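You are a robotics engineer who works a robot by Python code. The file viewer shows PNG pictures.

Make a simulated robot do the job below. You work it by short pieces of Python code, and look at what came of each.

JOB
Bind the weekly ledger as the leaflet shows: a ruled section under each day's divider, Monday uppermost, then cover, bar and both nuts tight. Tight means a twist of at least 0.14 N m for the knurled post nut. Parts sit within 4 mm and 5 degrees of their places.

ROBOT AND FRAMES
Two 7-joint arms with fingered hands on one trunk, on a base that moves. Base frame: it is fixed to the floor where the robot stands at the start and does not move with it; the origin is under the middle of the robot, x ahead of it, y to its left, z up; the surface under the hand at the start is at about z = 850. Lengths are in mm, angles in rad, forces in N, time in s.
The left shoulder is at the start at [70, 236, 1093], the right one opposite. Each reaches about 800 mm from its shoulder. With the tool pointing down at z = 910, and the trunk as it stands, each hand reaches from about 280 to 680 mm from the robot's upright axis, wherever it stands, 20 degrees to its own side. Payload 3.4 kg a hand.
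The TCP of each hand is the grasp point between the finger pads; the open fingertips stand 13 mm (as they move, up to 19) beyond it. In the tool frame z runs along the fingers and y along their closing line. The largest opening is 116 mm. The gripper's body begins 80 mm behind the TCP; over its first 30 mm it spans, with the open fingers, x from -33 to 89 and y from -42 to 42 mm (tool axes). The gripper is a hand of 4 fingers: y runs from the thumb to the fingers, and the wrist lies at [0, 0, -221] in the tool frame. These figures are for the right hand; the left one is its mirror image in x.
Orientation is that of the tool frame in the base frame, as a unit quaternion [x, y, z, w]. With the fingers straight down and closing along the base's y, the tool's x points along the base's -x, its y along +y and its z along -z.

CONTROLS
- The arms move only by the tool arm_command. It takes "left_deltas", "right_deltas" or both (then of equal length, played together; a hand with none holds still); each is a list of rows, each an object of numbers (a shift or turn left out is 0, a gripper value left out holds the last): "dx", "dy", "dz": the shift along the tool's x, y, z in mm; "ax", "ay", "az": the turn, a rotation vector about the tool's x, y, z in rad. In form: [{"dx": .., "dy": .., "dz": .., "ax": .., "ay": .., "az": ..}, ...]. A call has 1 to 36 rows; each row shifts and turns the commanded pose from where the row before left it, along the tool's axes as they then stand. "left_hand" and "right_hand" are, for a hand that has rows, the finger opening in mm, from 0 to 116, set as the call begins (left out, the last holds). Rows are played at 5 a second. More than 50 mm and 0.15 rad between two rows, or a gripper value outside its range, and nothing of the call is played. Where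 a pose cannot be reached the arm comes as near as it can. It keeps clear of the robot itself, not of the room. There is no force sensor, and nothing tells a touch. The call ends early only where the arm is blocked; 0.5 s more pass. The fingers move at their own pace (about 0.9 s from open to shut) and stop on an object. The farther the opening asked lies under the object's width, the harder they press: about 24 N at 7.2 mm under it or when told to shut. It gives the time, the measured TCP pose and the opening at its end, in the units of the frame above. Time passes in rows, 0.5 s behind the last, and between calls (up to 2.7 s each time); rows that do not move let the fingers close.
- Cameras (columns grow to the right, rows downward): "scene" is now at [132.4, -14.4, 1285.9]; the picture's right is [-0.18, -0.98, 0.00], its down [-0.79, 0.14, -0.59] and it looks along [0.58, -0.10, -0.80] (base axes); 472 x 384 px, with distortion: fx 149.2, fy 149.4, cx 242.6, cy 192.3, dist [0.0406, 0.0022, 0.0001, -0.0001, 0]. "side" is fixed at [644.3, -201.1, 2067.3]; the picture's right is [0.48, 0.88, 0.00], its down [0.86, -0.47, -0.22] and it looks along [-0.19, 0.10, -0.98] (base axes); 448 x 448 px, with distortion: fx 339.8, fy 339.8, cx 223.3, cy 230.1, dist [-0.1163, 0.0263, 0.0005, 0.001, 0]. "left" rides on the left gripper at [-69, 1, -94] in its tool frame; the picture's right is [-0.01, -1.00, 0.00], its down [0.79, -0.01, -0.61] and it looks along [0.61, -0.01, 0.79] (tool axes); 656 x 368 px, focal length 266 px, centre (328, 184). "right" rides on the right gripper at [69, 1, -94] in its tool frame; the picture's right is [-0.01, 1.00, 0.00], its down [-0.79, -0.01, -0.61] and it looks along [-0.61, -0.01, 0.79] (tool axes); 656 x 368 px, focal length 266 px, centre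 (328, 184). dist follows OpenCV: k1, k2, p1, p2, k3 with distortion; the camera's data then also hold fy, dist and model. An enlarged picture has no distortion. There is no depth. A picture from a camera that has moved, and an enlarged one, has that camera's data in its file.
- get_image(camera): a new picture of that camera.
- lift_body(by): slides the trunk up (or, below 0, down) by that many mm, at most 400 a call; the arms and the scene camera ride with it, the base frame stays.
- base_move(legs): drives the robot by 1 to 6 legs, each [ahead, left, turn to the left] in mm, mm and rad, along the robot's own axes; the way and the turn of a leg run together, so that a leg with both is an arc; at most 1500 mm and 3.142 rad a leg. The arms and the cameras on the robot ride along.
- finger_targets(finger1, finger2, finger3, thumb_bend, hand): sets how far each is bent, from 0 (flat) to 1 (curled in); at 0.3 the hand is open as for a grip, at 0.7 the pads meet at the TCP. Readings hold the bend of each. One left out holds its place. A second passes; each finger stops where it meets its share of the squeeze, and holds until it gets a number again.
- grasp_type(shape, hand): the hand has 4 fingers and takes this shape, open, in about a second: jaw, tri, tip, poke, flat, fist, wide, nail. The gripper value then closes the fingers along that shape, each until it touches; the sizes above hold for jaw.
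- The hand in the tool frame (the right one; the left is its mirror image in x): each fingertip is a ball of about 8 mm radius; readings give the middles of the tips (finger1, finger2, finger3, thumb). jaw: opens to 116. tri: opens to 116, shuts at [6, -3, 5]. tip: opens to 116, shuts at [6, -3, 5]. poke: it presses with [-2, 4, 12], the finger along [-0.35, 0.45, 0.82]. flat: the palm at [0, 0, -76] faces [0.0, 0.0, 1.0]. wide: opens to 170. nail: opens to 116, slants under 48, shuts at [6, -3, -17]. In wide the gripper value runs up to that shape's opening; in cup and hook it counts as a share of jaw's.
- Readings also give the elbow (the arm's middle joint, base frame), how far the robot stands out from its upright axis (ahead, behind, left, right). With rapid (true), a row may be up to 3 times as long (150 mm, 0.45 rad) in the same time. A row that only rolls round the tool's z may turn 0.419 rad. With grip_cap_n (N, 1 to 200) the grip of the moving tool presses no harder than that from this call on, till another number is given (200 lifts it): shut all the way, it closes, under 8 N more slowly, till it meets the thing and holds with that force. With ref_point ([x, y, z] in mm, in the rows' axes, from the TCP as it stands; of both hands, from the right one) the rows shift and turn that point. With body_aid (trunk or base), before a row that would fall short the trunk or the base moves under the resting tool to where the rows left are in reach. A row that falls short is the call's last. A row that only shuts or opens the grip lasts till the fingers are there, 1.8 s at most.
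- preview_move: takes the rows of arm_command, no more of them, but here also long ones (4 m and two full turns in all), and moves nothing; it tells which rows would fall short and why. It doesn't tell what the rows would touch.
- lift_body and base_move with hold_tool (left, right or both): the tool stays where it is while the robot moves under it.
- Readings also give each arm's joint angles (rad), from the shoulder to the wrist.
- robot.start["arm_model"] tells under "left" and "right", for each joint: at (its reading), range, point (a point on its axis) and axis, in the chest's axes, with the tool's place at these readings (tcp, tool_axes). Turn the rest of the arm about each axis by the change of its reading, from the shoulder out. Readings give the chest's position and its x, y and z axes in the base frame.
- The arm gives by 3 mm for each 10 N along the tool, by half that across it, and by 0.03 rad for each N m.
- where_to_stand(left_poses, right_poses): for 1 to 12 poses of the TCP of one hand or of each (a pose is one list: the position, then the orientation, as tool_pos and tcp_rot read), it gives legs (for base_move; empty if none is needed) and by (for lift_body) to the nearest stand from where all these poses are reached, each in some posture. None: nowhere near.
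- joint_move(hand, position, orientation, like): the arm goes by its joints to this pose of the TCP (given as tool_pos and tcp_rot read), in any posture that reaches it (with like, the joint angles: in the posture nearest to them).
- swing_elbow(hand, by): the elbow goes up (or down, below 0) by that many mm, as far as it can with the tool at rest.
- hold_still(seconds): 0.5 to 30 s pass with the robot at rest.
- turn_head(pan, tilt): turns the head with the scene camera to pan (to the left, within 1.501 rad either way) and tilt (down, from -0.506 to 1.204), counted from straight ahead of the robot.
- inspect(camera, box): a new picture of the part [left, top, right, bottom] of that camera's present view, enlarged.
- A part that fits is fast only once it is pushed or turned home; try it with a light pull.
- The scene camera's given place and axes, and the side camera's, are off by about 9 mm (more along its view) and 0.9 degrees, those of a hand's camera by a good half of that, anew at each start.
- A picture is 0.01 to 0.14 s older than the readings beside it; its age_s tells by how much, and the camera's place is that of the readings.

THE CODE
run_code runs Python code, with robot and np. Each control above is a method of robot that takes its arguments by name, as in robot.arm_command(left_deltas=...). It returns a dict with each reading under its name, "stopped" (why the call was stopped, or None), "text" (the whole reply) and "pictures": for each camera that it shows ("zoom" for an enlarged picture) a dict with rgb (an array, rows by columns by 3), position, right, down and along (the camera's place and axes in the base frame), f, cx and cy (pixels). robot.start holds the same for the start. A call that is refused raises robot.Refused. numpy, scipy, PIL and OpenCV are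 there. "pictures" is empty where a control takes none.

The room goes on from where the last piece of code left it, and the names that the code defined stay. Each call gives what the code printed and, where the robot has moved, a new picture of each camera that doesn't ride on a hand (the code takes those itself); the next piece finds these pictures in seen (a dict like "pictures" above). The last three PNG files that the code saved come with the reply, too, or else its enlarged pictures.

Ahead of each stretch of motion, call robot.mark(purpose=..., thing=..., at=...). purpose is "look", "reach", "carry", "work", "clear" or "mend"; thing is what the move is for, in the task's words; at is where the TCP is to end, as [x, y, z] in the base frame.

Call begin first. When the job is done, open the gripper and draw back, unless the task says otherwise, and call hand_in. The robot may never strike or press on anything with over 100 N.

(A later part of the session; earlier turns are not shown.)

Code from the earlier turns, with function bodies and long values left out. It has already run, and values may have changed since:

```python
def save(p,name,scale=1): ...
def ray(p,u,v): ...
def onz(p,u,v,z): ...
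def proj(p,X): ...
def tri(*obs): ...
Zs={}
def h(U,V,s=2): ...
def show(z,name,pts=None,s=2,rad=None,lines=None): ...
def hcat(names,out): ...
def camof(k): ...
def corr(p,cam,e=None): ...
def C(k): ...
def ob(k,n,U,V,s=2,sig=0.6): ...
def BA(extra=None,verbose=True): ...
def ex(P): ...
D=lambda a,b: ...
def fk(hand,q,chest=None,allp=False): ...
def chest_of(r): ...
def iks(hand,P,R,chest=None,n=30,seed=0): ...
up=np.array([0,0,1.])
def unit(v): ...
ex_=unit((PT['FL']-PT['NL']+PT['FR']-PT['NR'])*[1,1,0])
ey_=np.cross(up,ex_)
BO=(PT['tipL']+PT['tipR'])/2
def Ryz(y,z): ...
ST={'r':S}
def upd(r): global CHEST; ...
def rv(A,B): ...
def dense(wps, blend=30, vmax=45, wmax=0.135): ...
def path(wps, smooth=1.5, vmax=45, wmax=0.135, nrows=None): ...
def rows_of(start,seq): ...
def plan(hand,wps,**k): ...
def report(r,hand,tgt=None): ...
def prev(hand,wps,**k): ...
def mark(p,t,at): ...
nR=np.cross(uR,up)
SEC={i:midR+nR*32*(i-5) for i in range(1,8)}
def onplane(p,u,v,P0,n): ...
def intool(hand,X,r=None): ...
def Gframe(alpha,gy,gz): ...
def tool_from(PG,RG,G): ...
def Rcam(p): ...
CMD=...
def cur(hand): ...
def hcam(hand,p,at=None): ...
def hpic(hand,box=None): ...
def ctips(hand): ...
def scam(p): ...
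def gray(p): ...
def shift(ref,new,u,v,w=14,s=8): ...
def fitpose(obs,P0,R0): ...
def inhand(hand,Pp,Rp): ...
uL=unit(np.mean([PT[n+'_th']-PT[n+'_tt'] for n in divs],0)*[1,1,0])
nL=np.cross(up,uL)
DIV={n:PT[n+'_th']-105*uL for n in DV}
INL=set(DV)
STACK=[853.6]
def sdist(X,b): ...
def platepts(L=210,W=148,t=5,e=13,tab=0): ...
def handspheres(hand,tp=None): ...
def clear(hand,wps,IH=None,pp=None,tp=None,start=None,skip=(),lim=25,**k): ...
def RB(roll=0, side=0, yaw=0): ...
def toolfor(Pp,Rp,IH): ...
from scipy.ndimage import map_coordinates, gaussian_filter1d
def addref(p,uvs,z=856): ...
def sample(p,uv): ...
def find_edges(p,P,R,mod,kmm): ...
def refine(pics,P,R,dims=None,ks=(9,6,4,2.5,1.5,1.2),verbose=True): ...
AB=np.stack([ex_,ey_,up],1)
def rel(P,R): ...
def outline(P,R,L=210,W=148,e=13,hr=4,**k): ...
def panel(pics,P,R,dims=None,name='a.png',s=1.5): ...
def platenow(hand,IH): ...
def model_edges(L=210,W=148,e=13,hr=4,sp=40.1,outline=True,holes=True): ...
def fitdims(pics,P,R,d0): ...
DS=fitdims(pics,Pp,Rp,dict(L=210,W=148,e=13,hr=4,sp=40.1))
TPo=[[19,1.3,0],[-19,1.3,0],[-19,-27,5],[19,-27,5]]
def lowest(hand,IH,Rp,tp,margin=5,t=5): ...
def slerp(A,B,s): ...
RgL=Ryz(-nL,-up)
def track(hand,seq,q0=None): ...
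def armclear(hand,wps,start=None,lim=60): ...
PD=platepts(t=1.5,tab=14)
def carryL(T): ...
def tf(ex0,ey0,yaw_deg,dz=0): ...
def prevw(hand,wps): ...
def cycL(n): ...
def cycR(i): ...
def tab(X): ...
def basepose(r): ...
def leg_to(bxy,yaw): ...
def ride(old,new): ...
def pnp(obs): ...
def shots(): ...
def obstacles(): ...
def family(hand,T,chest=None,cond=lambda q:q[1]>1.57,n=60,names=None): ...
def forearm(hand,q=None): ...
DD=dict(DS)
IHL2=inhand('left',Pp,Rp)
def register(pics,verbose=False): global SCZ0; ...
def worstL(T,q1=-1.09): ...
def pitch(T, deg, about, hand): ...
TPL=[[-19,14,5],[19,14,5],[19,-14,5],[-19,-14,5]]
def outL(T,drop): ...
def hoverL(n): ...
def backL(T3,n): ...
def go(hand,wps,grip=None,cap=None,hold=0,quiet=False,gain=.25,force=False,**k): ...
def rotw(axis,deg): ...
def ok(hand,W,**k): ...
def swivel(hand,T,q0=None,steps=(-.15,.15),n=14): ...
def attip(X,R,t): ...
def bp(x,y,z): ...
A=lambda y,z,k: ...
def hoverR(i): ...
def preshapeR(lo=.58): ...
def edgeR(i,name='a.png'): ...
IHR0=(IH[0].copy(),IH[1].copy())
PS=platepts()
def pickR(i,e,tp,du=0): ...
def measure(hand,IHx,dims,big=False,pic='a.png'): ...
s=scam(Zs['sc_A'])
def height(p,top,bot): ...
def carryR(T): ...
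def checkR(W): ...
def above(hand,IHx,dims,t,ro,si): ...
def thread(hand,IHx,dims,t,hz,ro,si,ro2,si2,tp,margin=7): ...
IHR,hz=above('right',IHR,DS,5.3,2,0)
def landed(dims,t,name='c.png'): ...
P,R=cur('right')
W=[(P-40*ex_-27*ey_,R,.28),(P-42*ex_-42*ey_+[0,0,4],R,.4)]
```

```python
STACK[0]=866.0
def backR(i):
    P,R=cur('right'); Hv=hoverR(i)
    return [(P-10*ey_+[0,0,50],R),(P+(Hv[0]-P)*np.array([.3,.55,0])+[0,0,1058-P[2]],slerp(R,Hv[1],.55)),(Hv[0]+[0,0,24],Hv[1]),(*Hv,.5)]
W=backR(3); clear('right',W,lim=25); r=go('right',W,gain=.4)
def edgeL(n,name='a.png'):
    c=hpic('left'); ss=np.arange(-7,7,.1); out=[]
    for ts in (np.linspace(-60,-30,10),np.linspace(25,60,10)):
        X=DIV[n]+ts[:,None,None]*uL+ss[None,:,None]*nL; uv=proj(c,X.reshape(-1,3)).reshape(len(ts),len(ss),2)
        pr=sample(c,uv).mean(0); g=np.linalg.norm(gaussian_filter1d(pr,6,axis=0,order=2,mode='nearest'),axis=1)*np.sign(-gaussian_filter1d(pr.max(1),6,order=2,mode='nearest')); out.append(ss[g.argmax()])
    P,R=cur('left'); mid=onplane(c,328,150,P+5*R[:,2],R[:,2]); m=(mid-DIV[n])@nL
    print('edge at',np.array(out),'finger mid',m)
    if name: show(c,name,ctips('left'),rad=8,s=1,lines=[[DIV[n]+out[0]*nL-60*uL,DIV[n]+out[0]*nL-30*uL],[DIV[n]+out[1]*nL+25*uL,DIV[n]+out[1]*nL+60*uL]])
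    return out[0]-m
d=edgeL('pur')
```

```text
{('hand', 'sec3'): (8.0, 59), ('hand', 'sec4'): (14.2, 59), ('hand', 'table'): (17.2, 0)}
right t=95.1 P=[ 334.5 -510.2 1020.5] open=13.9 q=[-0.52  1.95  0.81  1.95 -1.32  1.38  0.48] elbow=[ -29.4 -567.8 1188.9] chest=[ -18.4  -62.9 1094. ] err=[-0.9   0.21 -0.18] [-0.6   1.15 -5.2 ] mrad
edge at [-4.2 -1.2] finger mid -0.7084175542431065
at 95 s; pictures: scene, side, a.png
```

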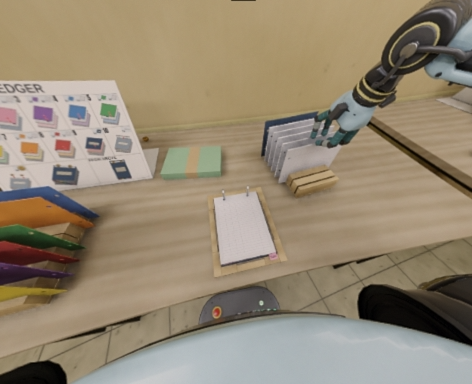

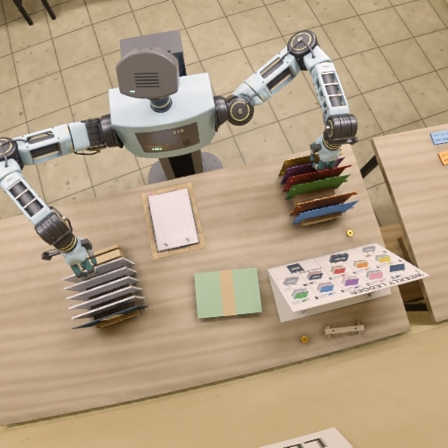

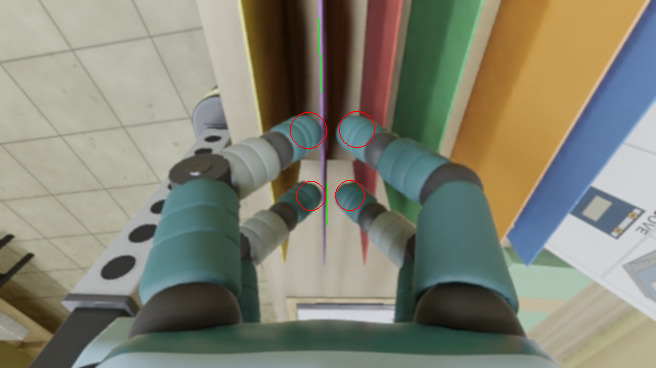

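```python
DAY={'pnk':'Sunday divider (pink)','pur':'Saturday divider (purple)','blu':'Friday divider (blue)','grn':'Thursday divider (green)','yel':'Wednesday divider (yellow)','org':'Tuesday divider (orange)','red':'Monday divider (red)'}
IHL0=(IHL2[0].copy(),IHL2[1].copy())
def pickL(n,d,z=1000.7):
    mark('reach',DAY[n],DIV[n]-[0,0,6])
    P,R=cur('left'); Pg=P+d*nL; Pg[2]=z
    go('left',[(Pg+[0,0,1022-z],RgL,.2),(Pg,RgL,.3)],smooth=1)
    c=hpic('left'); save(c,'a.png')
    r=upd(robot.arm_command(left_deltas=[{'dx':0.}],left_hand=0.)); print(r['left_fingertips']); INL.discard(n)
def carryL(T):
    P,R=cur('left'); U=P+[0,0,62]; V=P+[0,0,120]+130*uL; X=P+[0,0,125]+235*uL
    return [(P+[0,0,15],R,.4),(U,R,.7),(V,R),(X,slerp(R,T[1],.08)),(T[0]+(X-T[0])*np.array([.35,.35,0])+[0,0,105],slerp(R,T[1],.65)),(T[0]+[0,0,25],T[1]),(*T,.6)]
pickL('pur',d)
W=carryL(toolfor(BO+[0,0,22],RB(2,6),IHL0)); clear('left',W[2:],IHL0,PD,start=W[1][:2],lim=35); armclear('left',W); print(ok('left',W,wmax=.12),len(plan('left',W,wmax=.12)))
```

```text
left t=96.4 P=[ 381.8  309.  1000.1] open=6.8 q=[ 0.93  2.24 -0.77  2.11 -1.1   1.59  0.07] elbow=[  85.2  393.  1205.7] chest=[ -18.5  -62.8 1094. ] err=[ 1.53 -0.52 -0.6 ] [ 0.39  2.8  -1.06] mrad
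[[-18.7, 6.4, 3.9], [18.6, 5.7, 4.5], [18.9, -5.0, 4.3], [-18.9, -5.3, 3.0]]
{('plate', 'yel'): (12.5, 15), ('plate', 'red'): (25.2, 0), ('plate', 'rackL'): (15.6, 0), ('plate', 'post-1'): (16.1, 59), ('plate', 'post1'): (24.4, 59), ('plate', 'chest'): (28.9, 40)}
forearm {'yel': (13, 19), 'red': (10, 19), 'grn': (31, 19)} end q [-1.08  2.12  0.51  2.33  0.85  0.62  0.4 ] elbow [ 332.21  307.79 1145.1 ]
every row is in reach 27
at 98 s; pictures: scene, side, a.png
```

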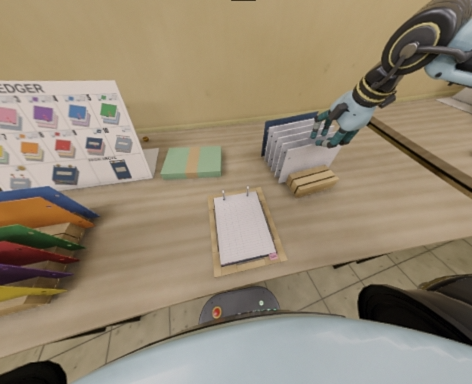

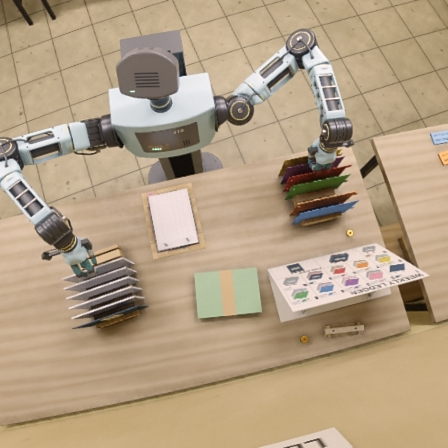

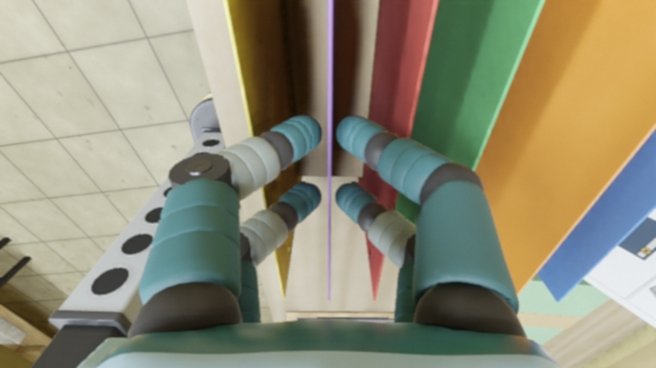

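```python
def carryL(T):
    P,R=cur('left'); U=P+[0,0,62]; V=P+[0,0,120]+130*uL; X=P+[0,0,125]+240*uL
    return [(P+[0,0,15],R,.4),(U,R,.7),(V,R),(X,slerp(R,T[1],.04)),(T[0]+(X-T[0])*np.array([.35,.35,0])+[0,0,110],slerp(R,T[1],.65)),(T[0]+[0,0,25],pitch(T,4,T[0],'left')[1]),(*T,.6)]
mark('carry',DAY['pur'],toolfor(BO+[0,0,-23],RB(6,8),IHL0)[0])
W=carryL(toolfor(BO+[0,0,22],RB(3,7),IHL0))
r=go('left',W,wmax=.12); print(forearm('left'))
IHL=measure('left',IHL0,DD,big=True); print(IHL)
```

```text
left t=104.2 P=[ 299.3 -150.3  950.8] open=0.0 q=[-1.15  2.04  0.62  2.35  0.7   0.53  0.54] elbow=[ 324.   323.4 1126.3] chest=[ -18.4  -64.3 1094. ] err=[-2.37 -2.41 -1.5 ] [-3.46 -1.73 -1.71] mrad
{'yel': 15, 'red': 9, 'grn': 30}
fit n=418 med=0.26 inl=0.80
holes vs post tips: R [-0.84 -1.62 17.89] L [-0.34 -2.11 26.73] yaw,roll,side [-0.06  2.68  6.36]
(array([90.28, -2.18, 69.51]), array([[ 1.  ,  0.01,  0.  ],
       [-0.  ,  0.04,  1.  ],
       [ 0.01, -1.  ,  0.04]]))
at 104 s; pictures: scene, side, a.png
```

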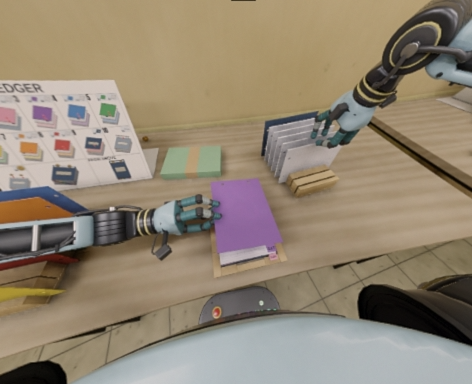

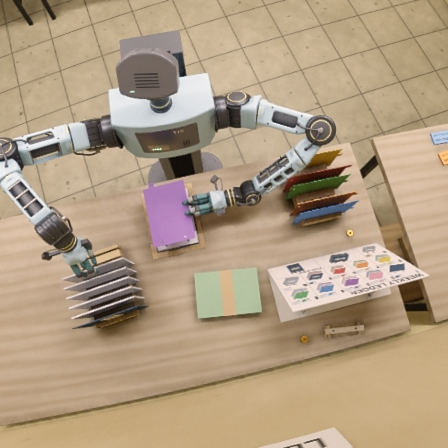

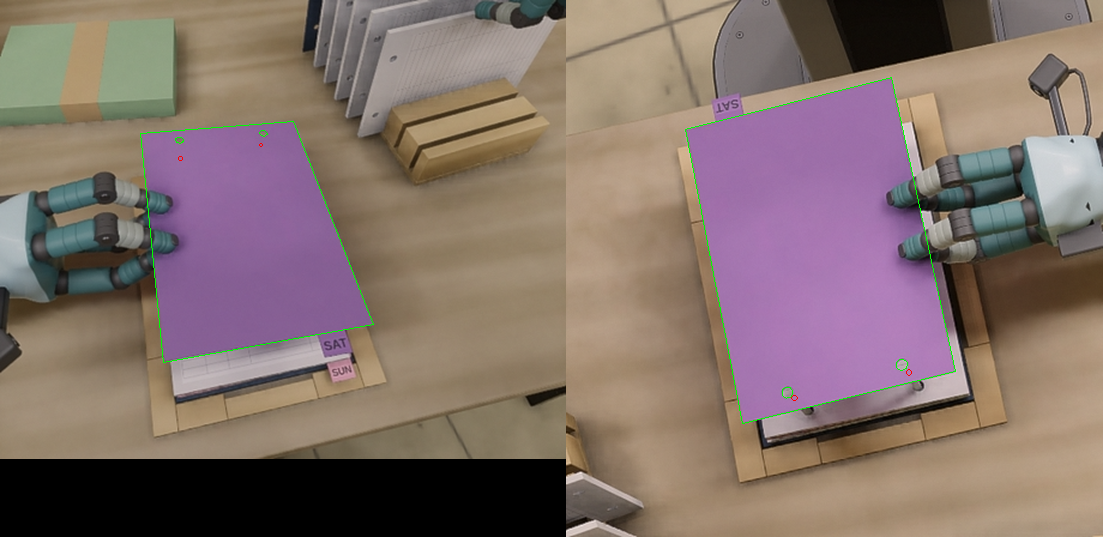

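```python
for dz,ro,si in [(8,3,6),(-8,3,6),(-8,3,7),(-23,6,8.5)]: print(worstL(toolfor(BO+[0,0,dz],RB(ro,si),IHL),q1=-1.151)[0])
IHL,hz=above('left',IHL,DD,1.5,3,7); print(forearm('left'),ST['r']['left_joint angles'])
```

```text
2
0
0
1
fit n=420 med=0.26 inl=0.81
holes vs post tips: R [0.91 1.08 4.32] L [ 1.43  0.44 14.39] yaw,roll,side [0.02 3.15 7.24]
{'yel': 19, 'red': 6, 'grn': 26} [-1.112, 2.087, 0.55, 2.33, 0.771, 0.571, 0.476]
at 105 s; pictures: scene, side, 324_zoom.png, 325_zoom.png, 326_zoom.png
```

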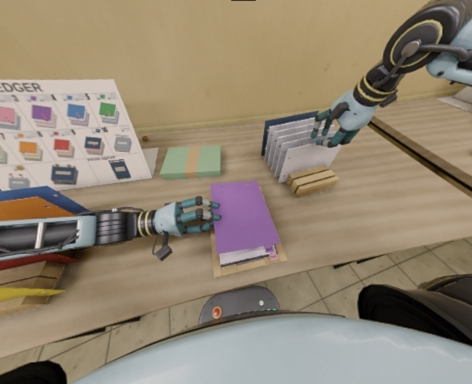

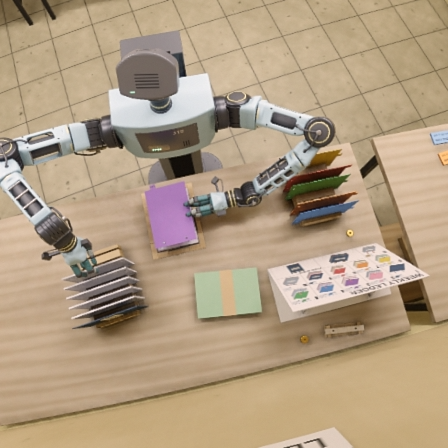

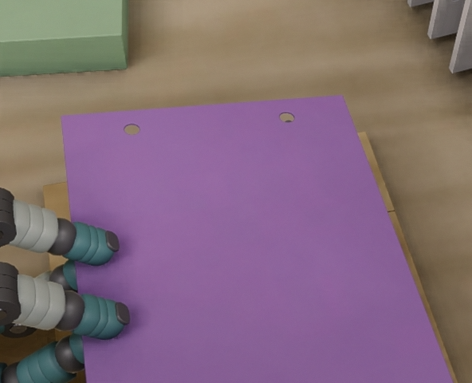

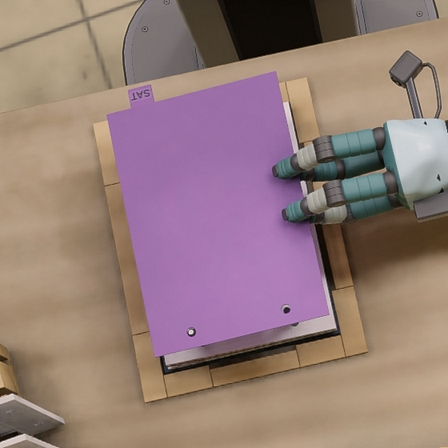

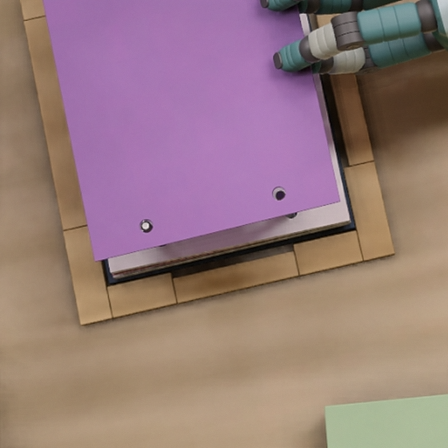

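```python
IHL3=thread('left',IHL,DD,1.5,hz,3,7,6,8.5,TPL)
def minclear(hand,W,tp,names=('stack','table')):
    B=obstacles(); hs=handspheres(hand,tp); return min((sdist(hs[:,:3]@R.T+P,B[b])-hs[:,3]).min() for P,R in path([CMD[hand]]+W,nrows=30,smooth=1) for b in names)
def outL():
    T=CMD['left']
    for drop in (16,13,10,7,4,2,0):
        W=[]
        for a,bx,by,f,k in [(12,6,1,.6,.7),(22,16,5,1,.7),(27,34,17,1,.3),(29,36,36,.8,.4)]:
            X=pitch(T,a,T[0],'left'); W.append((X[0]-bx*ex_+by*ey_-[0,0,drop*f],X[1],k))
        if minclear('left',W,TPL)>5.5: break
    print('drop',drop,[worstL(w)[0] for w in W]); return W
W=outL(); print(ok('left',W,smooth=1))
```

```text
lowest -25.5 frame
{'yel': 33, 'red': 8, 'grn': 21, 'table': 49}
fit n=414 med=0.23 inl=0.81
holes vs post tips: R [ -0.79   0.33 -30.61] L [ -0.04  -0.5  -19.12] yaw,roll,side [0.32 5.88 8.31]
drop 13 [18, 34, 30, 23]
left hand would fall short: row 8 (row 8: joint 4 at its end (1 is at the shoulder); short by 14.0 mm and 0.035 rad; the last pose is in reach with the trunk moved by 50.0 mm; with body_aid the robot looks for a place from which the rows are in reach)
at 107 s; pictures: scene, side, b.png
```

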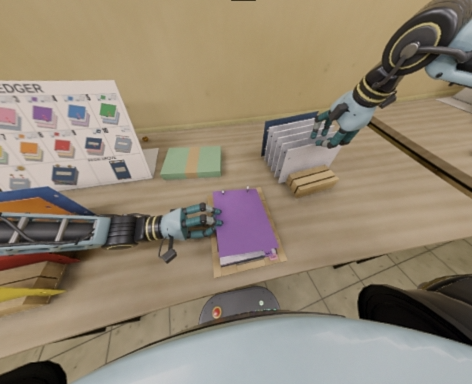

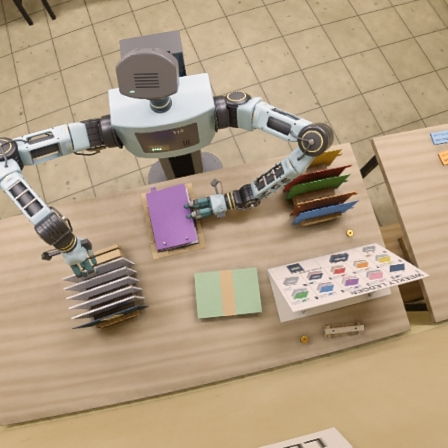

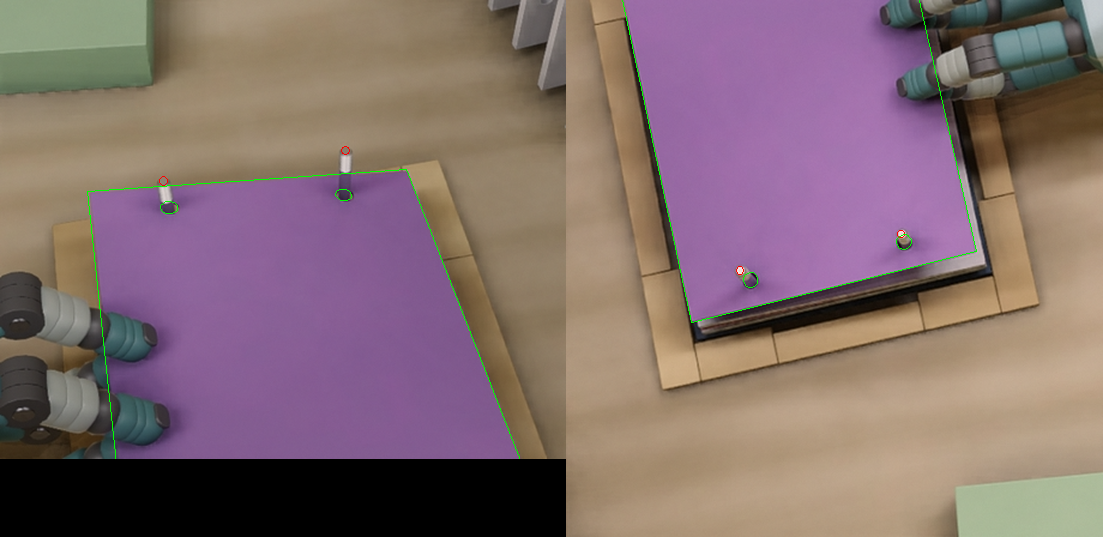

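```python
def outL():
    T=CMD['left']
    for drop in (16,13,10,7,4,2,0):
        W=[]
        for a,bx,by,f,k,yw in [(12,6,1,.6,.7,1),(22,16,5,1,.7,3),(26,34,17,1,.3,8),(27,36,38,.8,.4,13)]:
            X=pitch(T,a,T[0],'left'); W.append((X[0]-bx*ex_+by*ey_-[0,0,drop*f],rotw(up,-yw)@X[1],k))
        if minclear('left',W,TPL)>5.5: break
    print('drop',drop,[worstL(w)[0] for w in W]); return W
W=outL()
mark('clear',DAY['pur'],W[-1][0])
r=go('left',W,grip=12,gain=.2,smooth=1)
Pp,Rp=landed(DD,1.5)
def backL(n):
    T3=CMD['left']; H=hoverL(n)
    return [(T3[0]+25*ey_+30*ex_+[0,0,90],slerp(T3[1],H[1],.3)),(T3[0]+(H[0]-T3[0])*np.array([.65,.55,0])+[0,0,1078-T3[0][2]],slerp(T3[1],H[1],.85)),(H[0]+[0,0,30],H[1]),(*H,.5)]
W=backL('blu'); clear('left',W,lim=40); armclear('left',W); print(ok('left',W))
```

```text
drop 13 [18, 33, 37, 31]
left t=109.5 P=[ 276.8 -102.2  902.2] open=12.8 q=[-0.59  2.48  0.2   2.4   0.57  0.56  0.84] elbow=[ 312.7  248.1 1261.4] chest=[ -17.3  -63.6 1092.8] err=[-0.48 -0.72  1.69] [1.88 0.01 1.88] mrad
fit n=401 med=0.22 inl=0.75
holes vs post tips: R [ -0.41  -0.52 -50.98] L [ -1.44  -0.52 -50.83] yaw,roll,side [ 0.74 -0.44  0.11]
centre offset [-0.92 -1.71] top z 867.5479128141637 866.0988268678036
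{('hand', 'blu'): (12.8, 59), ('hand', 'org'): (16.4, 59), ('hand', 'stack'): (27.4, 0), ('hand', 'table'): (22.3, 0)}
forearm {} end q [-0.14  2.24  0.02  1.5  -0.89  1.48 -0.  ] elbow [ 237.77  325.54 1258.42]
every row is in reach
at 109 s; pictures: scene, side, c.png
```

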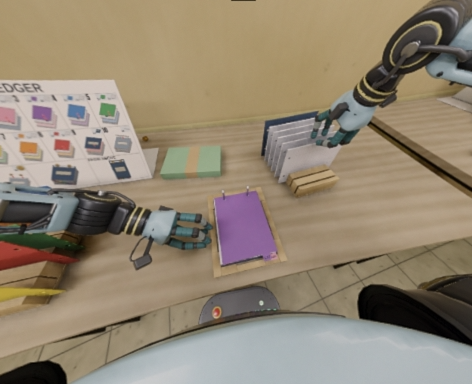

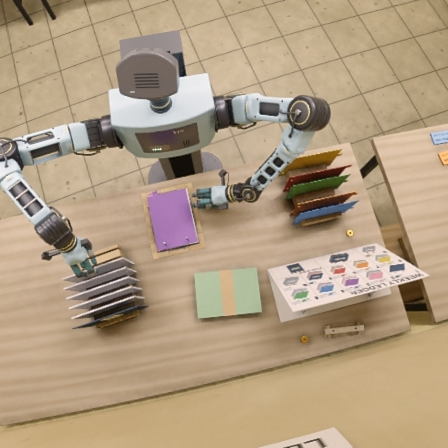

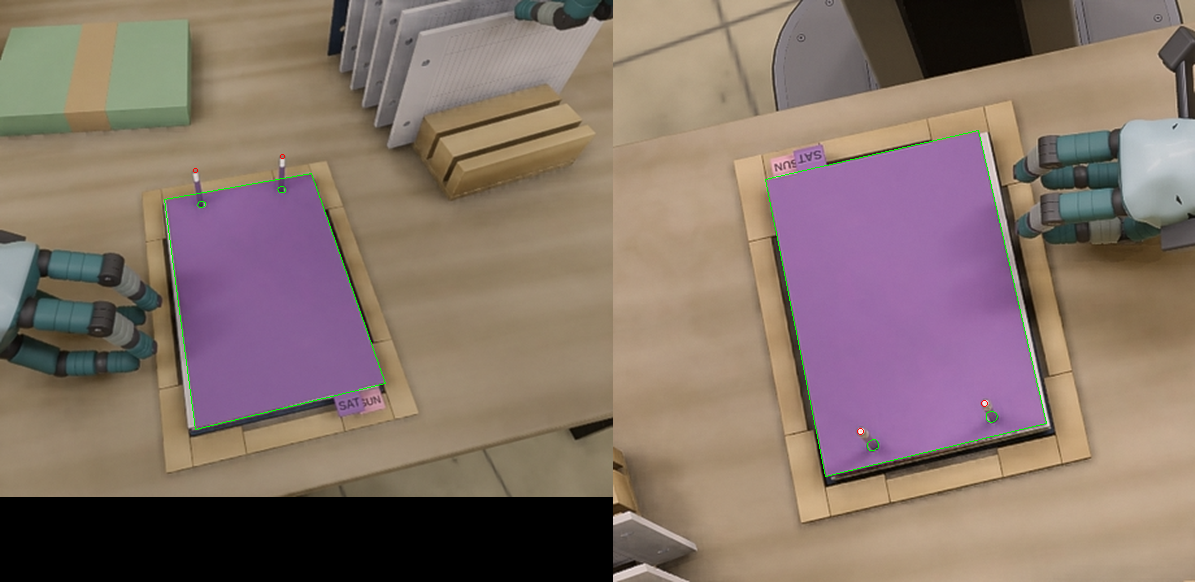

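```python
STACK[0]=867.5
r=go('left',W,grip=7,gain=.4)
def section_to_posts(i,ro=2):
    mark('reach','ruled section',SEC[i]-[0,0,17])
    e,tp=edgeR(i,name=None)
    assert abs(e-3.9)<3
    pickR(i,e,tp)
    mark('carry','ruled section',toolfor(BO+[0,0,-20],RB(ro+2,-4),IHR0)[0])
    W=carryR(toolfor(BO+[0,0,22],RB(ro,-1),IHR0)); checkR(W)
    go('right',W,wmax=.12); print(forearm('right'))
    return measure('right',IHR0,DS,big=True)
IHR0=((IHR0[0]+IHR[0])/2,slerp(IHR0[1],IHR[1],.5))
IHR=section_to_posts(3); print(IHR)
```

```text
left t=113.5 P=[ 537.  266. 1028.] open=7.1 q=[-0.19  2.03  0.27  1.51 -1.13  1.66  0.1 ] elbow=[ 244.6  354.2 1215. ] chest=[ -17.9  -62.8 1094. ] err=[ 0.76  1.94 -0.8 ] [-1.2   1.6   0.14] mrad
far face at [4.9 3.8] tips [-11.93 -11.6   16.63  16.2 ] [1020.39 1020.57 1024.46 1024.57]
right t=114.7 P=[ 335.1 -510.3  987.2] open=13.9 q=[-0.55  1.93  0.76  1.99 -1.38  1.31  0.51] elbow=[ -31.9 -567.6 1178. ] chest=[ -17.9  -62.7 1094. ] err=[-0.77  0.16 -0.43] [-1.86 -0.59 -3.33] mrad
[0.75, 0.75, 0.65, 0.69] [[19.3, 0.3, -0.7], [-18.9, 0.3, -2.2], [-19.3, -15.5, 6.5], [18.5, -15.0, 7.1]] 1.8
{('plate', 'sec4'): (22.4, 0), ('plate', 'rackR'): (11.8, 11), ('plate', 'post-1'): (17.7, 59), ('plate', 'post1'): (16.2, 59)}
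right t=121.0 P=[ 269.9 -269.2  950.8] open=0.9 q=[-0.81  1.73  0.56  2.28 -0.38  0.78  1.55] elbow=[ -57.6 -577.3 1117.4] chest=[ -18.   -62.7 1094.2] err=[ 1.37 -1.07 -0.76] [-5.59  3.6   2.99] mrad
{}
fit n=417 med=0.15 inl=0.97
holes vs post tips: R [ 2.48 -4.17 22.7 ] L [ 4.14 -4.21 20.94] yaw,roll,side [-1.22  1.74 -1.26]
(array([-94.17,   6.22,  52.64]), array([[-1.  , -0.05, -0.06],
       [-0.08,  0.35,  0.93],
       [-0.02,  0.93, -0.36]]))
at 121 s; pictures: scene, side, a.png
```

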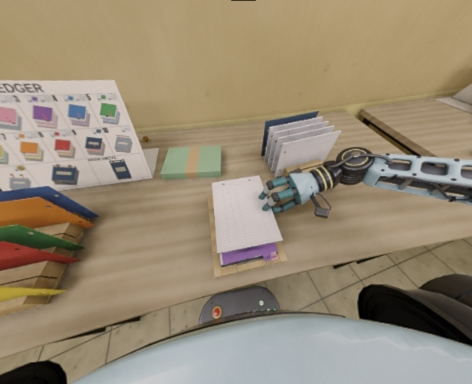

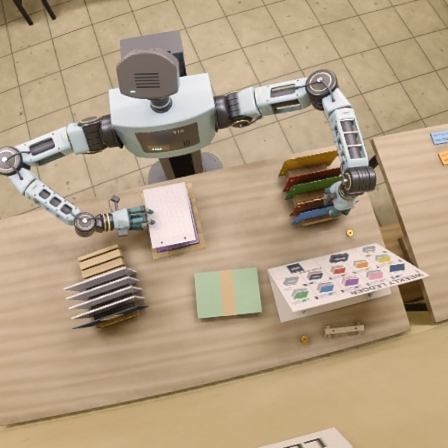

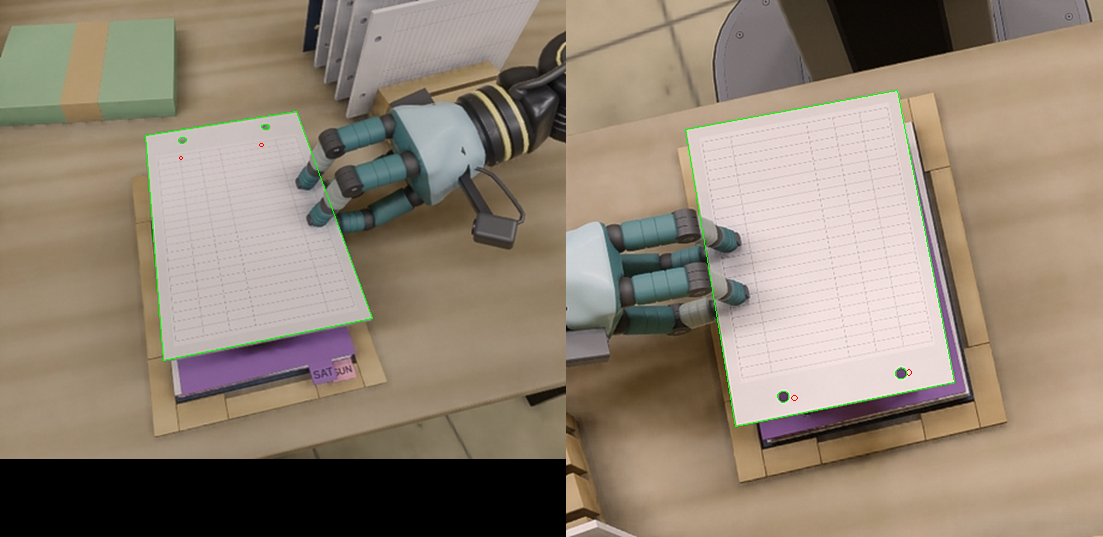

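```python
def threaded(IHa,IHb,hand):
    # the sheet must have followed the hand
    d=np.linalg.norm(IHa[0]-IHb[0]); a=np.degrees(np.linalg.norm(rv(IHa[1],IHb[1]))); print('moved in hand %.1f mm %.1f deg'%(d,a)); assert d<4.5 and a<3.5
def outR(ang=41,lat=28):
    P,R=cur('right'); bx=lat/np.tan(np.radians(ang))
    W=[(P-bx*ex_-lat*ey_,R,.28),(P-(bx+3)*ex_-(lat+15)*ey_+[0,0,4],R,.4)]
    mark('clear','ruled section',W[-1][0]); preshapeR(); go('right',W,gain=.2,smooth=1,quiet=True)
def section_on(IHR,ro=2,ro2=4,ang=41):
    IHR,hz=above('right',IHR,DS,5.,ro,0)
    IH3=thread('right',IHR,DS,5.,hz,ro,0,ro2,-4,TPo); threaded(IHR,IH3,'right')
    outR(ang); return landed(DS,5.)
Pp,Rp=section_on(IHR)
```

```text
fit n=419 med=0.17 inl=0.95
holes vs post tips: R [-0.49 -0.34  7.66] L [ 0.   -0.35  8.41] yaw,roll,side [-0.33  2.08  0.54]
lowest -23.0 stack
{}
fit n=412 med=0.22 inl=0.84
holes vs post tips: R [  0.73   0.39 -20.11] L [  0.74   0.16 -26.25] yaw,roll,side [-0.32  4.08 -4.41]
moved in hand 0.8 mm 0.5 deg
fit n=420 med=0.23 inl=0.83
holes vs post tips: R [ -0.91   0.26 -46.01] L [ -1.13   0.26 -45.91] yaw,roll,side [ 0.16 -0.09  0.08]
centre offset [-1.01  0.  ] top z 872.4949859766957 872.197598467331
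at 127 s; pictures: scene, side, b.png, c.png
```

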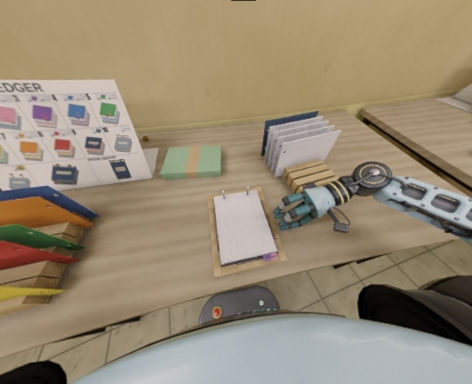

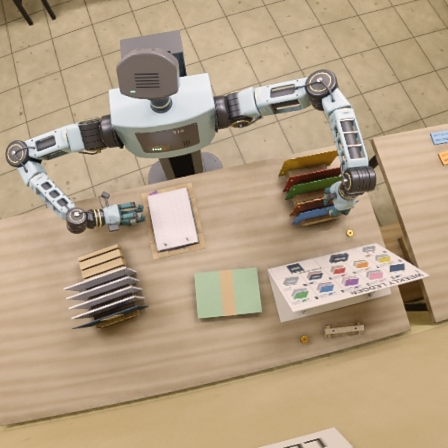

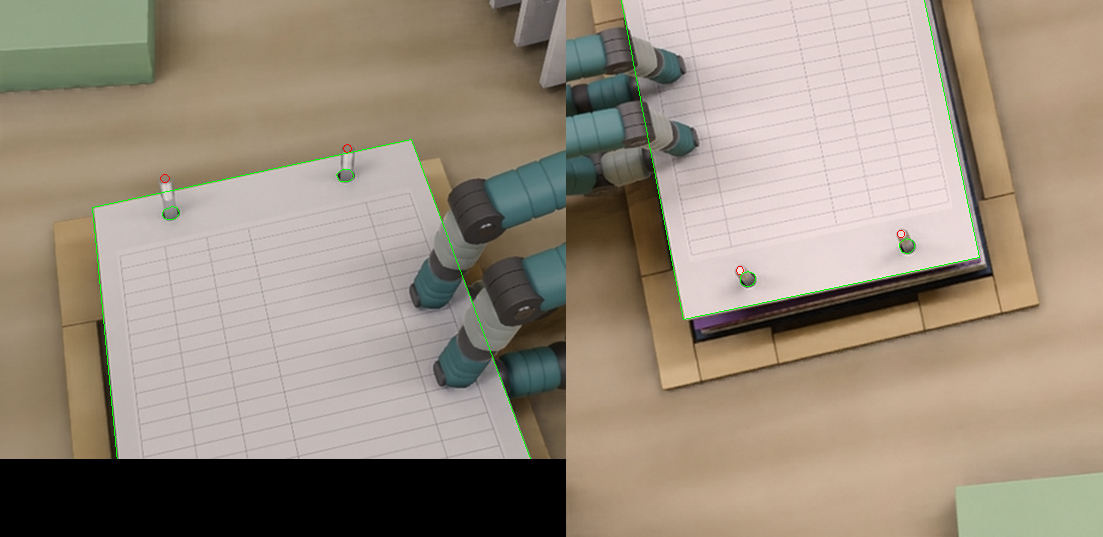

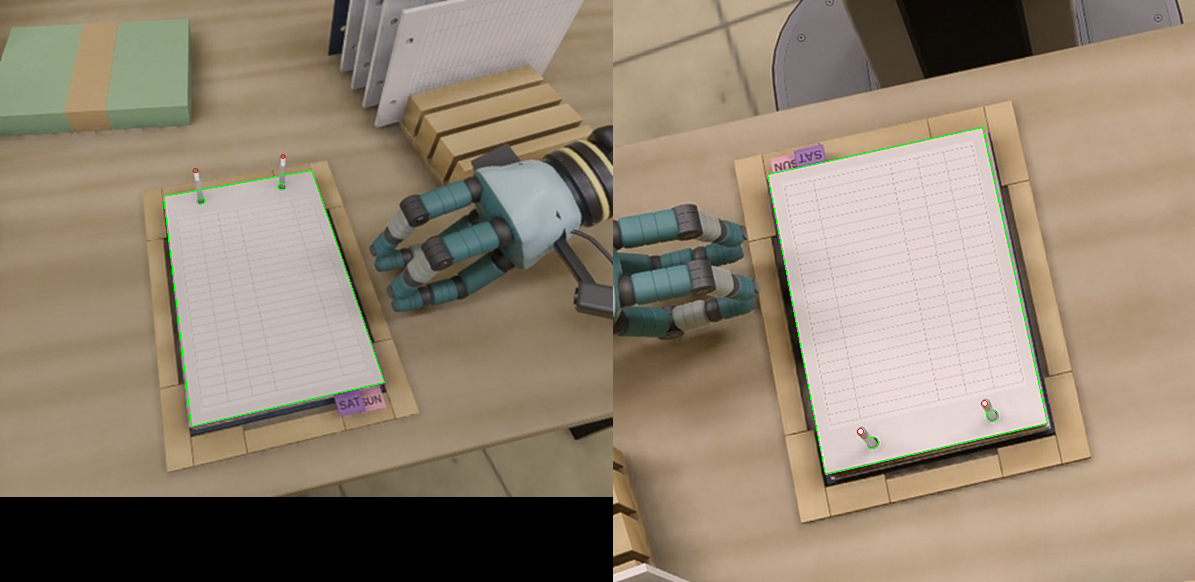

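```python
STACK[0]=872.4
W=backR(4); clear('right',W,lim=20); r=go('right',W,gain=.4)
def edgeL(n,name='a.png'):
    c=hpic('left'); ss=np.arange(-8,8,.1); out=[]
    for ts in (np.linspace(-62,-35,10),np.linspace(-35,-22,10)):
        X=DIV[n]+ts[:,None,None]*uL+ss[None,:,None]*nL; uv=proj(c,X.reshape(-1,3)).reshape(len(ts),len(ss),2)
        pr=sample(c,uv).mean(0); ch=pr.max(1)-pr.min(1)+.5*pr.max(1); out.append(ss[gaussian_filter1d(ch,5,order=2,mode='nearest').argmin()])
    P,R=cur('left'); mid=onplane(c,328,150,P+5*R[:,2],R[:,2]); m=(mid-DIV[n])@nL
    print('edge at',np.array(out),'finger mid',m)
    if name: show(c,name,ctips('left'),rad=8,s=1.5,lines=[[DIV[n]+out[0]*nL-62*uL,DIV[n]+out[0]*nL-45*uL]])
    return out[0]-m
d=edgeL('blu'); print(d)
```

```text
{('hand', 'sec4'): (7.8, 59), ('hand', 'sec5'): (14.5, 59)}
right t=131.6 P=[ 363.9 -516.4 1022.2] open=13.7 q=[-0.52  2.1   0.72  1.82 -1.23  1.28  0.42] elbow=[  -7.8 -553.7 1215.2] chest=[ -17.5  -63.  1093. ] err=[-3.1  -0.99  1.52] [-0.23 -0.28  0.61] mrad
edge at [-2.5 -2.4] finger mid -0.9111799700765797
-1.5888200299234398
at 132 s; pictures: scene, side, a.png
```

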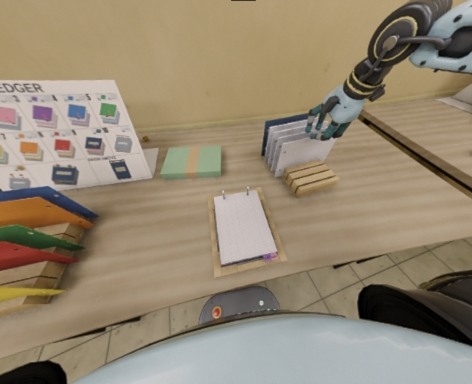

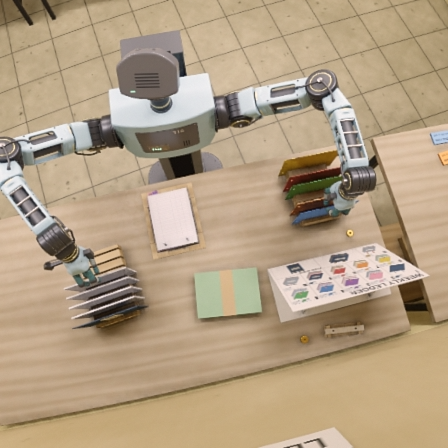

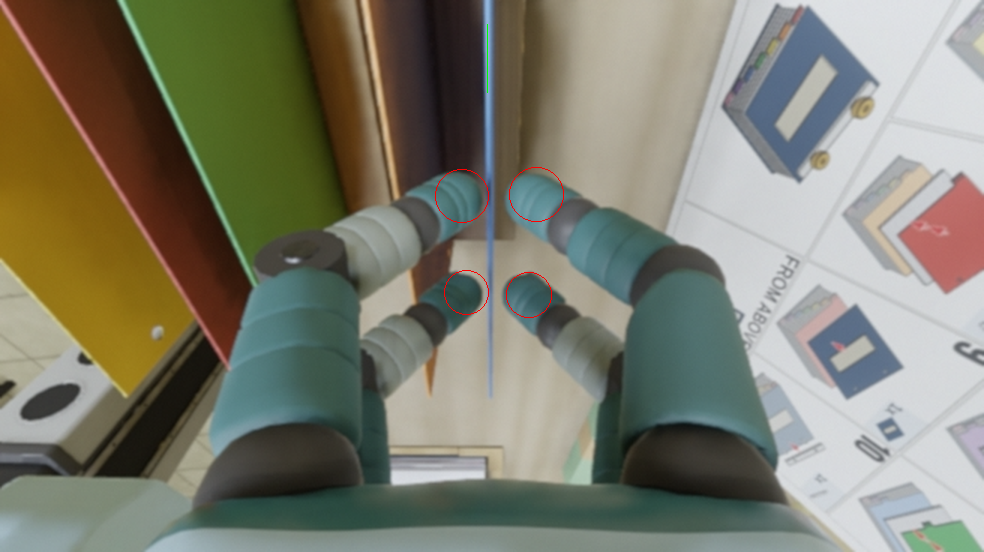

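```python
IHL0=((IHL0[0]+IHL[0])/2,slerp(IHL0[1],IHL[1],.5))
def divider_to_posts(n,d,ro=3):
    pickL(n,d)
    mark('carry',DAY[n],toolfor(BO+[0,0,-20],RB(6,8),IHL0)[0])
    W=carryL(toolfor(BO+[0,0,22],RB(ro,7),IHL0)); clear('left',W[2:],IHL0,PD,start=W[1][:2],lim=30); armclear('left',W,lim=25)
    go('left',W,wmax=.12); print(forearm('left'))
    return measure('left',IHL0,DD,big=True,pic='b.png')
IHL=divider_to_posts('blu',-1.2); print(IHL)
```

```text
left t=133.0 P=[ 535.   263.8 1000.6] open=7.1 q=[-0.18  1.98  0.23  1.57 -1.17  1.6   0.13] elbow=[ 242.7  357.9 1203.1] chest=[ -17.6  -63.1 1093. ] err=[-0.39 -1.36 -0.1 ] [-2.8   0.39  0.14] mrad
[[-18.8, 5.7, 3.9], [19.1, 5.4, 3.8], [18.8, -6.0, 4.6], [-19.4, -4.9, 2.4]]
{('plate', 'org'): (22.1, 15), ('plate', 'rackL'): (15.7, 0), ('plate', 'post-1'): (15.3, 59), ('plate', 'post1'): (24.9, 59)}
forearm {'yel': (4, 19), 'red': (8, 19)} end q [-1.15  2.03  0.63  2.34  0.67  0.53  0.58] elbow [ 323.03  323.44 1127.17]
left t=140.1 P=[ 301.2 -148.3  951.4] open=0.0 q=[-1.18  2.02  0.65  2.34  0.66  0.52  0.58] elbow=[ 322.8  322.1 1125.4] chest=[ -17.4  -63.7 1096.3] err=[-0.04 -0.66 -0.68] [0.14 7.05 0.03] mrad
{'yel': 13, 'red': 7, 'grn': 29}
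fit n=416 med=0.21 inl=0.83
holes vs post tips: R [-2.13  1.41 14.94] L [-1.81  0.85 24.38] yaw,roll,side [0.17 3.33 6.79]
(array([89.09, -4.5 , 67.44]), array([[ 1.  ,  0.01,  0.01],
       [-0.01,  0.04,  1.  ],
       [ 0.01, -1.  ,  0.04]]))
at 140 s; pictures: scene, side, a.png, b.png
```

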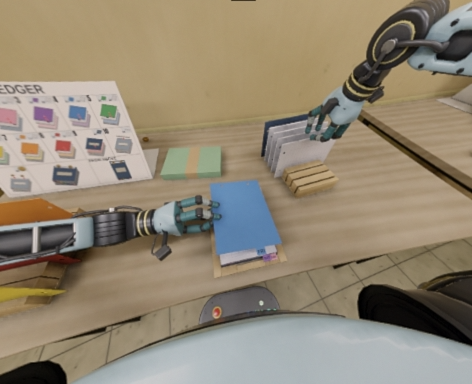

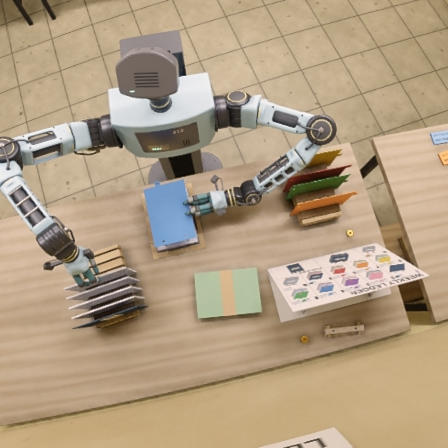

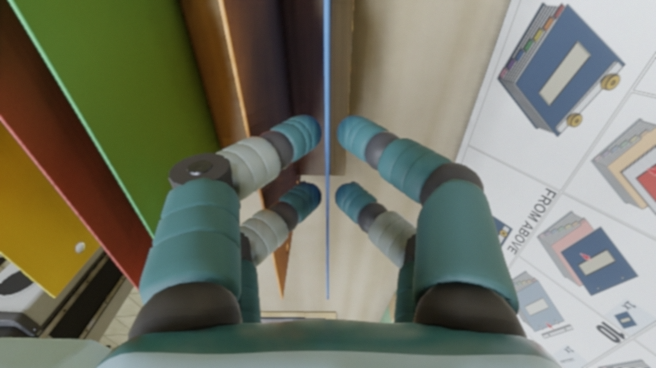

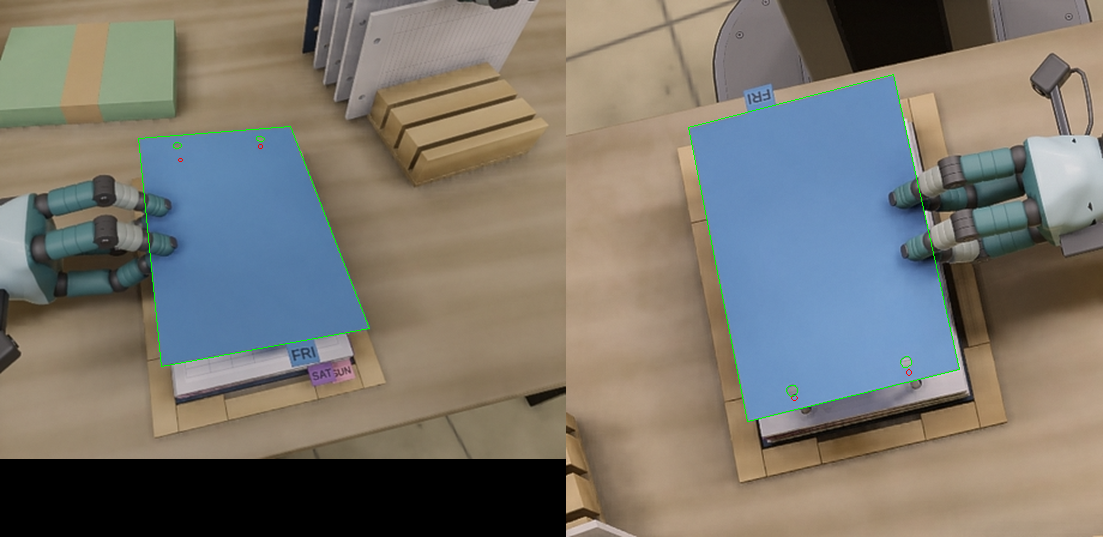

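```python
def outL(kx=.75):
    T=CMD['left']
    for drop in (16,13,10,7,4,2,0):
        W=[]
        for a,bx,by,f,k,yw in [(12,6,1,.6,.7,1),(22,16,5,1,.7,3),(26,34,17,1,.3,7),(27,36,38,.8,.4,12)]:
            X=pitch(T,a,T[0],'left'); W.append((X[0]-kx*bx*ex_+by*ey_-[0,0,drop*f],rotw(up,-yw)@X[1],k))
        if minclear('left',W,TPL)>5.5: break
    print('drop',drop,[worstL(w)[0] for w in W]); return W
def divider_on(n,IHL,ro=3,ro2=6,kx=.75):
    IHL,hz=above('left',IHL,DD,1.5,ro,7); f=forearm('left'); print(f,ST['r']['left_joint angles'][0])
    assert f.get('red',50)>=2
    IH3=thread('left',IHL,DD,1.5,hz,ro,7,ro2,8.5,TPL); threaded(IHL,IH3,'left')
    W=outL(kx); mark('clear',DAY[n],W[-1][0]); go('left',W,grip=12,gain=.2,smooth=1,quiet=True)
    return landed(DD,1.5)
Pp,Rp=divider_on('blu',IHL)
```

```text
fit n=418 med=0.18 inl=0.85
holes vs post tips: R [0.17 0.96 4.27] L [ 0.37  0.31 14.45] yaw,roll,side [0.2  2.72 7.32]
{'yel': 16, 'red': 4, 'grn': 25} -1.178
lowest -21.0 stack
{'yel': 32, 'red': 7, 'grn': 21, 'table': 52}
fit n=419 med=0.25 inl=0.87
holes vs post tips: R [ 1.48 -1.12  2.37] L [ 1.13 -1.13  1.44] yaw,roll,side [ 0.26 -0.77 -0.67]
moved in hand 23.0 mm 11.4 deg
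Traceback (most recent call last):
  File "code67", line 16, in <module>
    Pp,Rp=divider_on('blu',IHL)
          ~~~~~~~~~~^^^^^^^^^^^
  File "code67", line 13, in divider_on
    IH3=thread('left',IHL,DD,1.5,hz,ro,7,ro2,8.5,TPL); threaded(IHL,IH3,'left')
                                                       ~~~~~~~~^^^^^^^^^^^^^^^^
  File "code64", line 4, in threaded
    d=np.linalg.norm(IHa[0]-IHb[0]); a=np.degrees(np.linalg.norm(rv(IHa[1],IHb[1]))); print('moved in hand %.1f mm %.1f deg'%(d,a)); assert d<4.5 and a<3.5
                                                                                                                                            ^^^^^^^^^^^^^^^
AssertionError
at 143 s; pictures: scene, side, b.png
```

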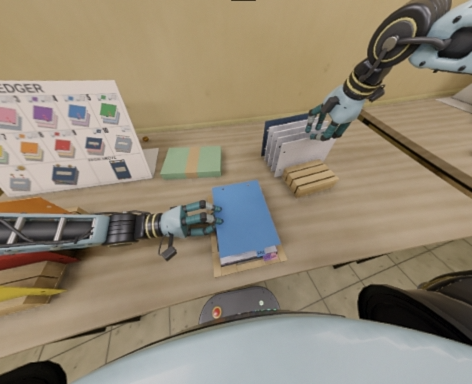

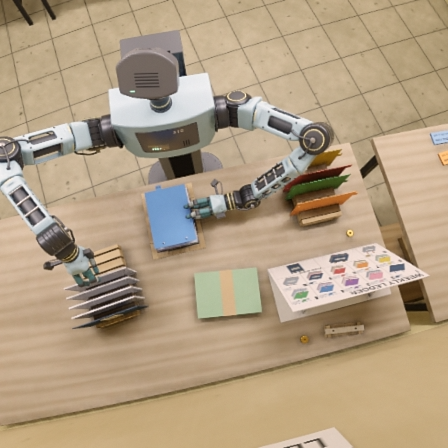

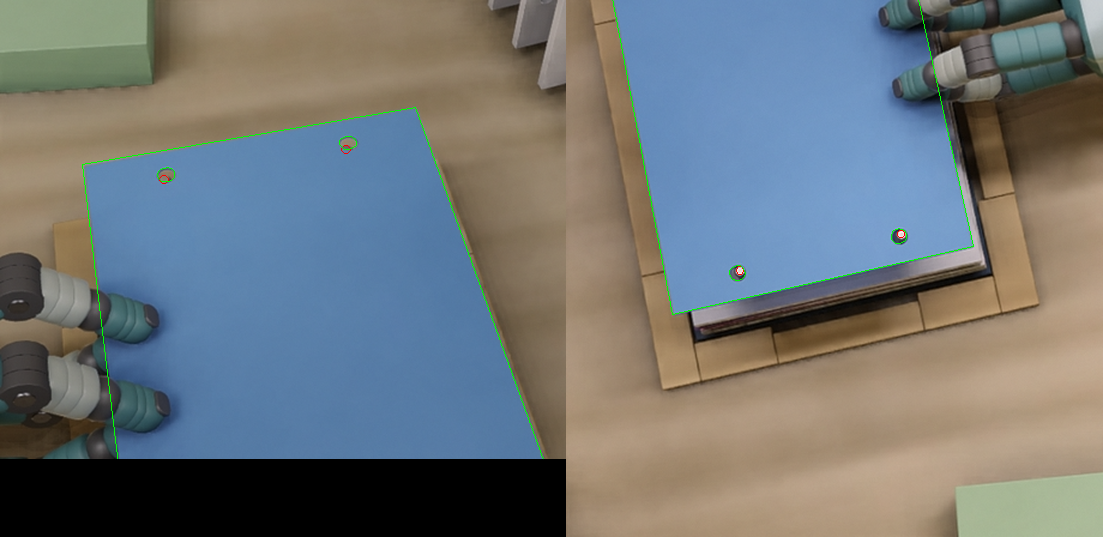

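```python
mark('mend',DAY['blu'],cur('left')[0])
IHstuck=measure('left',inhand('left',np.r_[BO[:2]+(1.3*ex_-1.1*ey_)[:2],920.3],RB(-.8,-.7)),DD,pic=None)
P,R=cur('left')
r=go('left',[(P-1.0*ex_+.9*ey_,R,.02)],gain=0,smooth=.5)
pics=shots()
for P0,R0 in (platenow('left',IHstuck),platenow('left',IHL)):
    Pp,Rp=refine(pics,P0,R0,DD,ks=(6,4,2.5,1.5,1.2)); rel(Pp,Rp)
panel(pics[2:],None,None,name='b.png')
```

```text
fit n=420 med=0.24 inl=0.88
holes vs post tips: R [ 1.48 -1.12  2.35] L [ 1.12 -1.12  1.39] yaw,roll,side [ 0.26 -0.76 -0.69]
left t=143.8 P=[ 302.  -149.6  915.3] open=0.3 q=[-1.09  2.27  0.43  2.28  0.98  0.69  0.32] elbow=[ 348.   275.8 1155.5] chest=[ -17.7  -64.4 1094. ] err=[-1.1  -0.74 -1.63] [-0.5   0.57  0.44] mrad
fit n=418 med=0.20 inl=0.76
holes vs post tips: R [  0.69  -0.51 -10.57] L [ 0.37 -0.59 -7.15] yaw,roll,side [0.31 1.92 2.45]
fit n=418 med=0.20 inl=0.76
holes vs post tips: R [  0.69  -0.51 -10.57] L [ 0.37 -0.59 -7.15] yaw,roll,side [0.31 1.92 2.45]
at 144 s; pictures: scene, side, b.png
```

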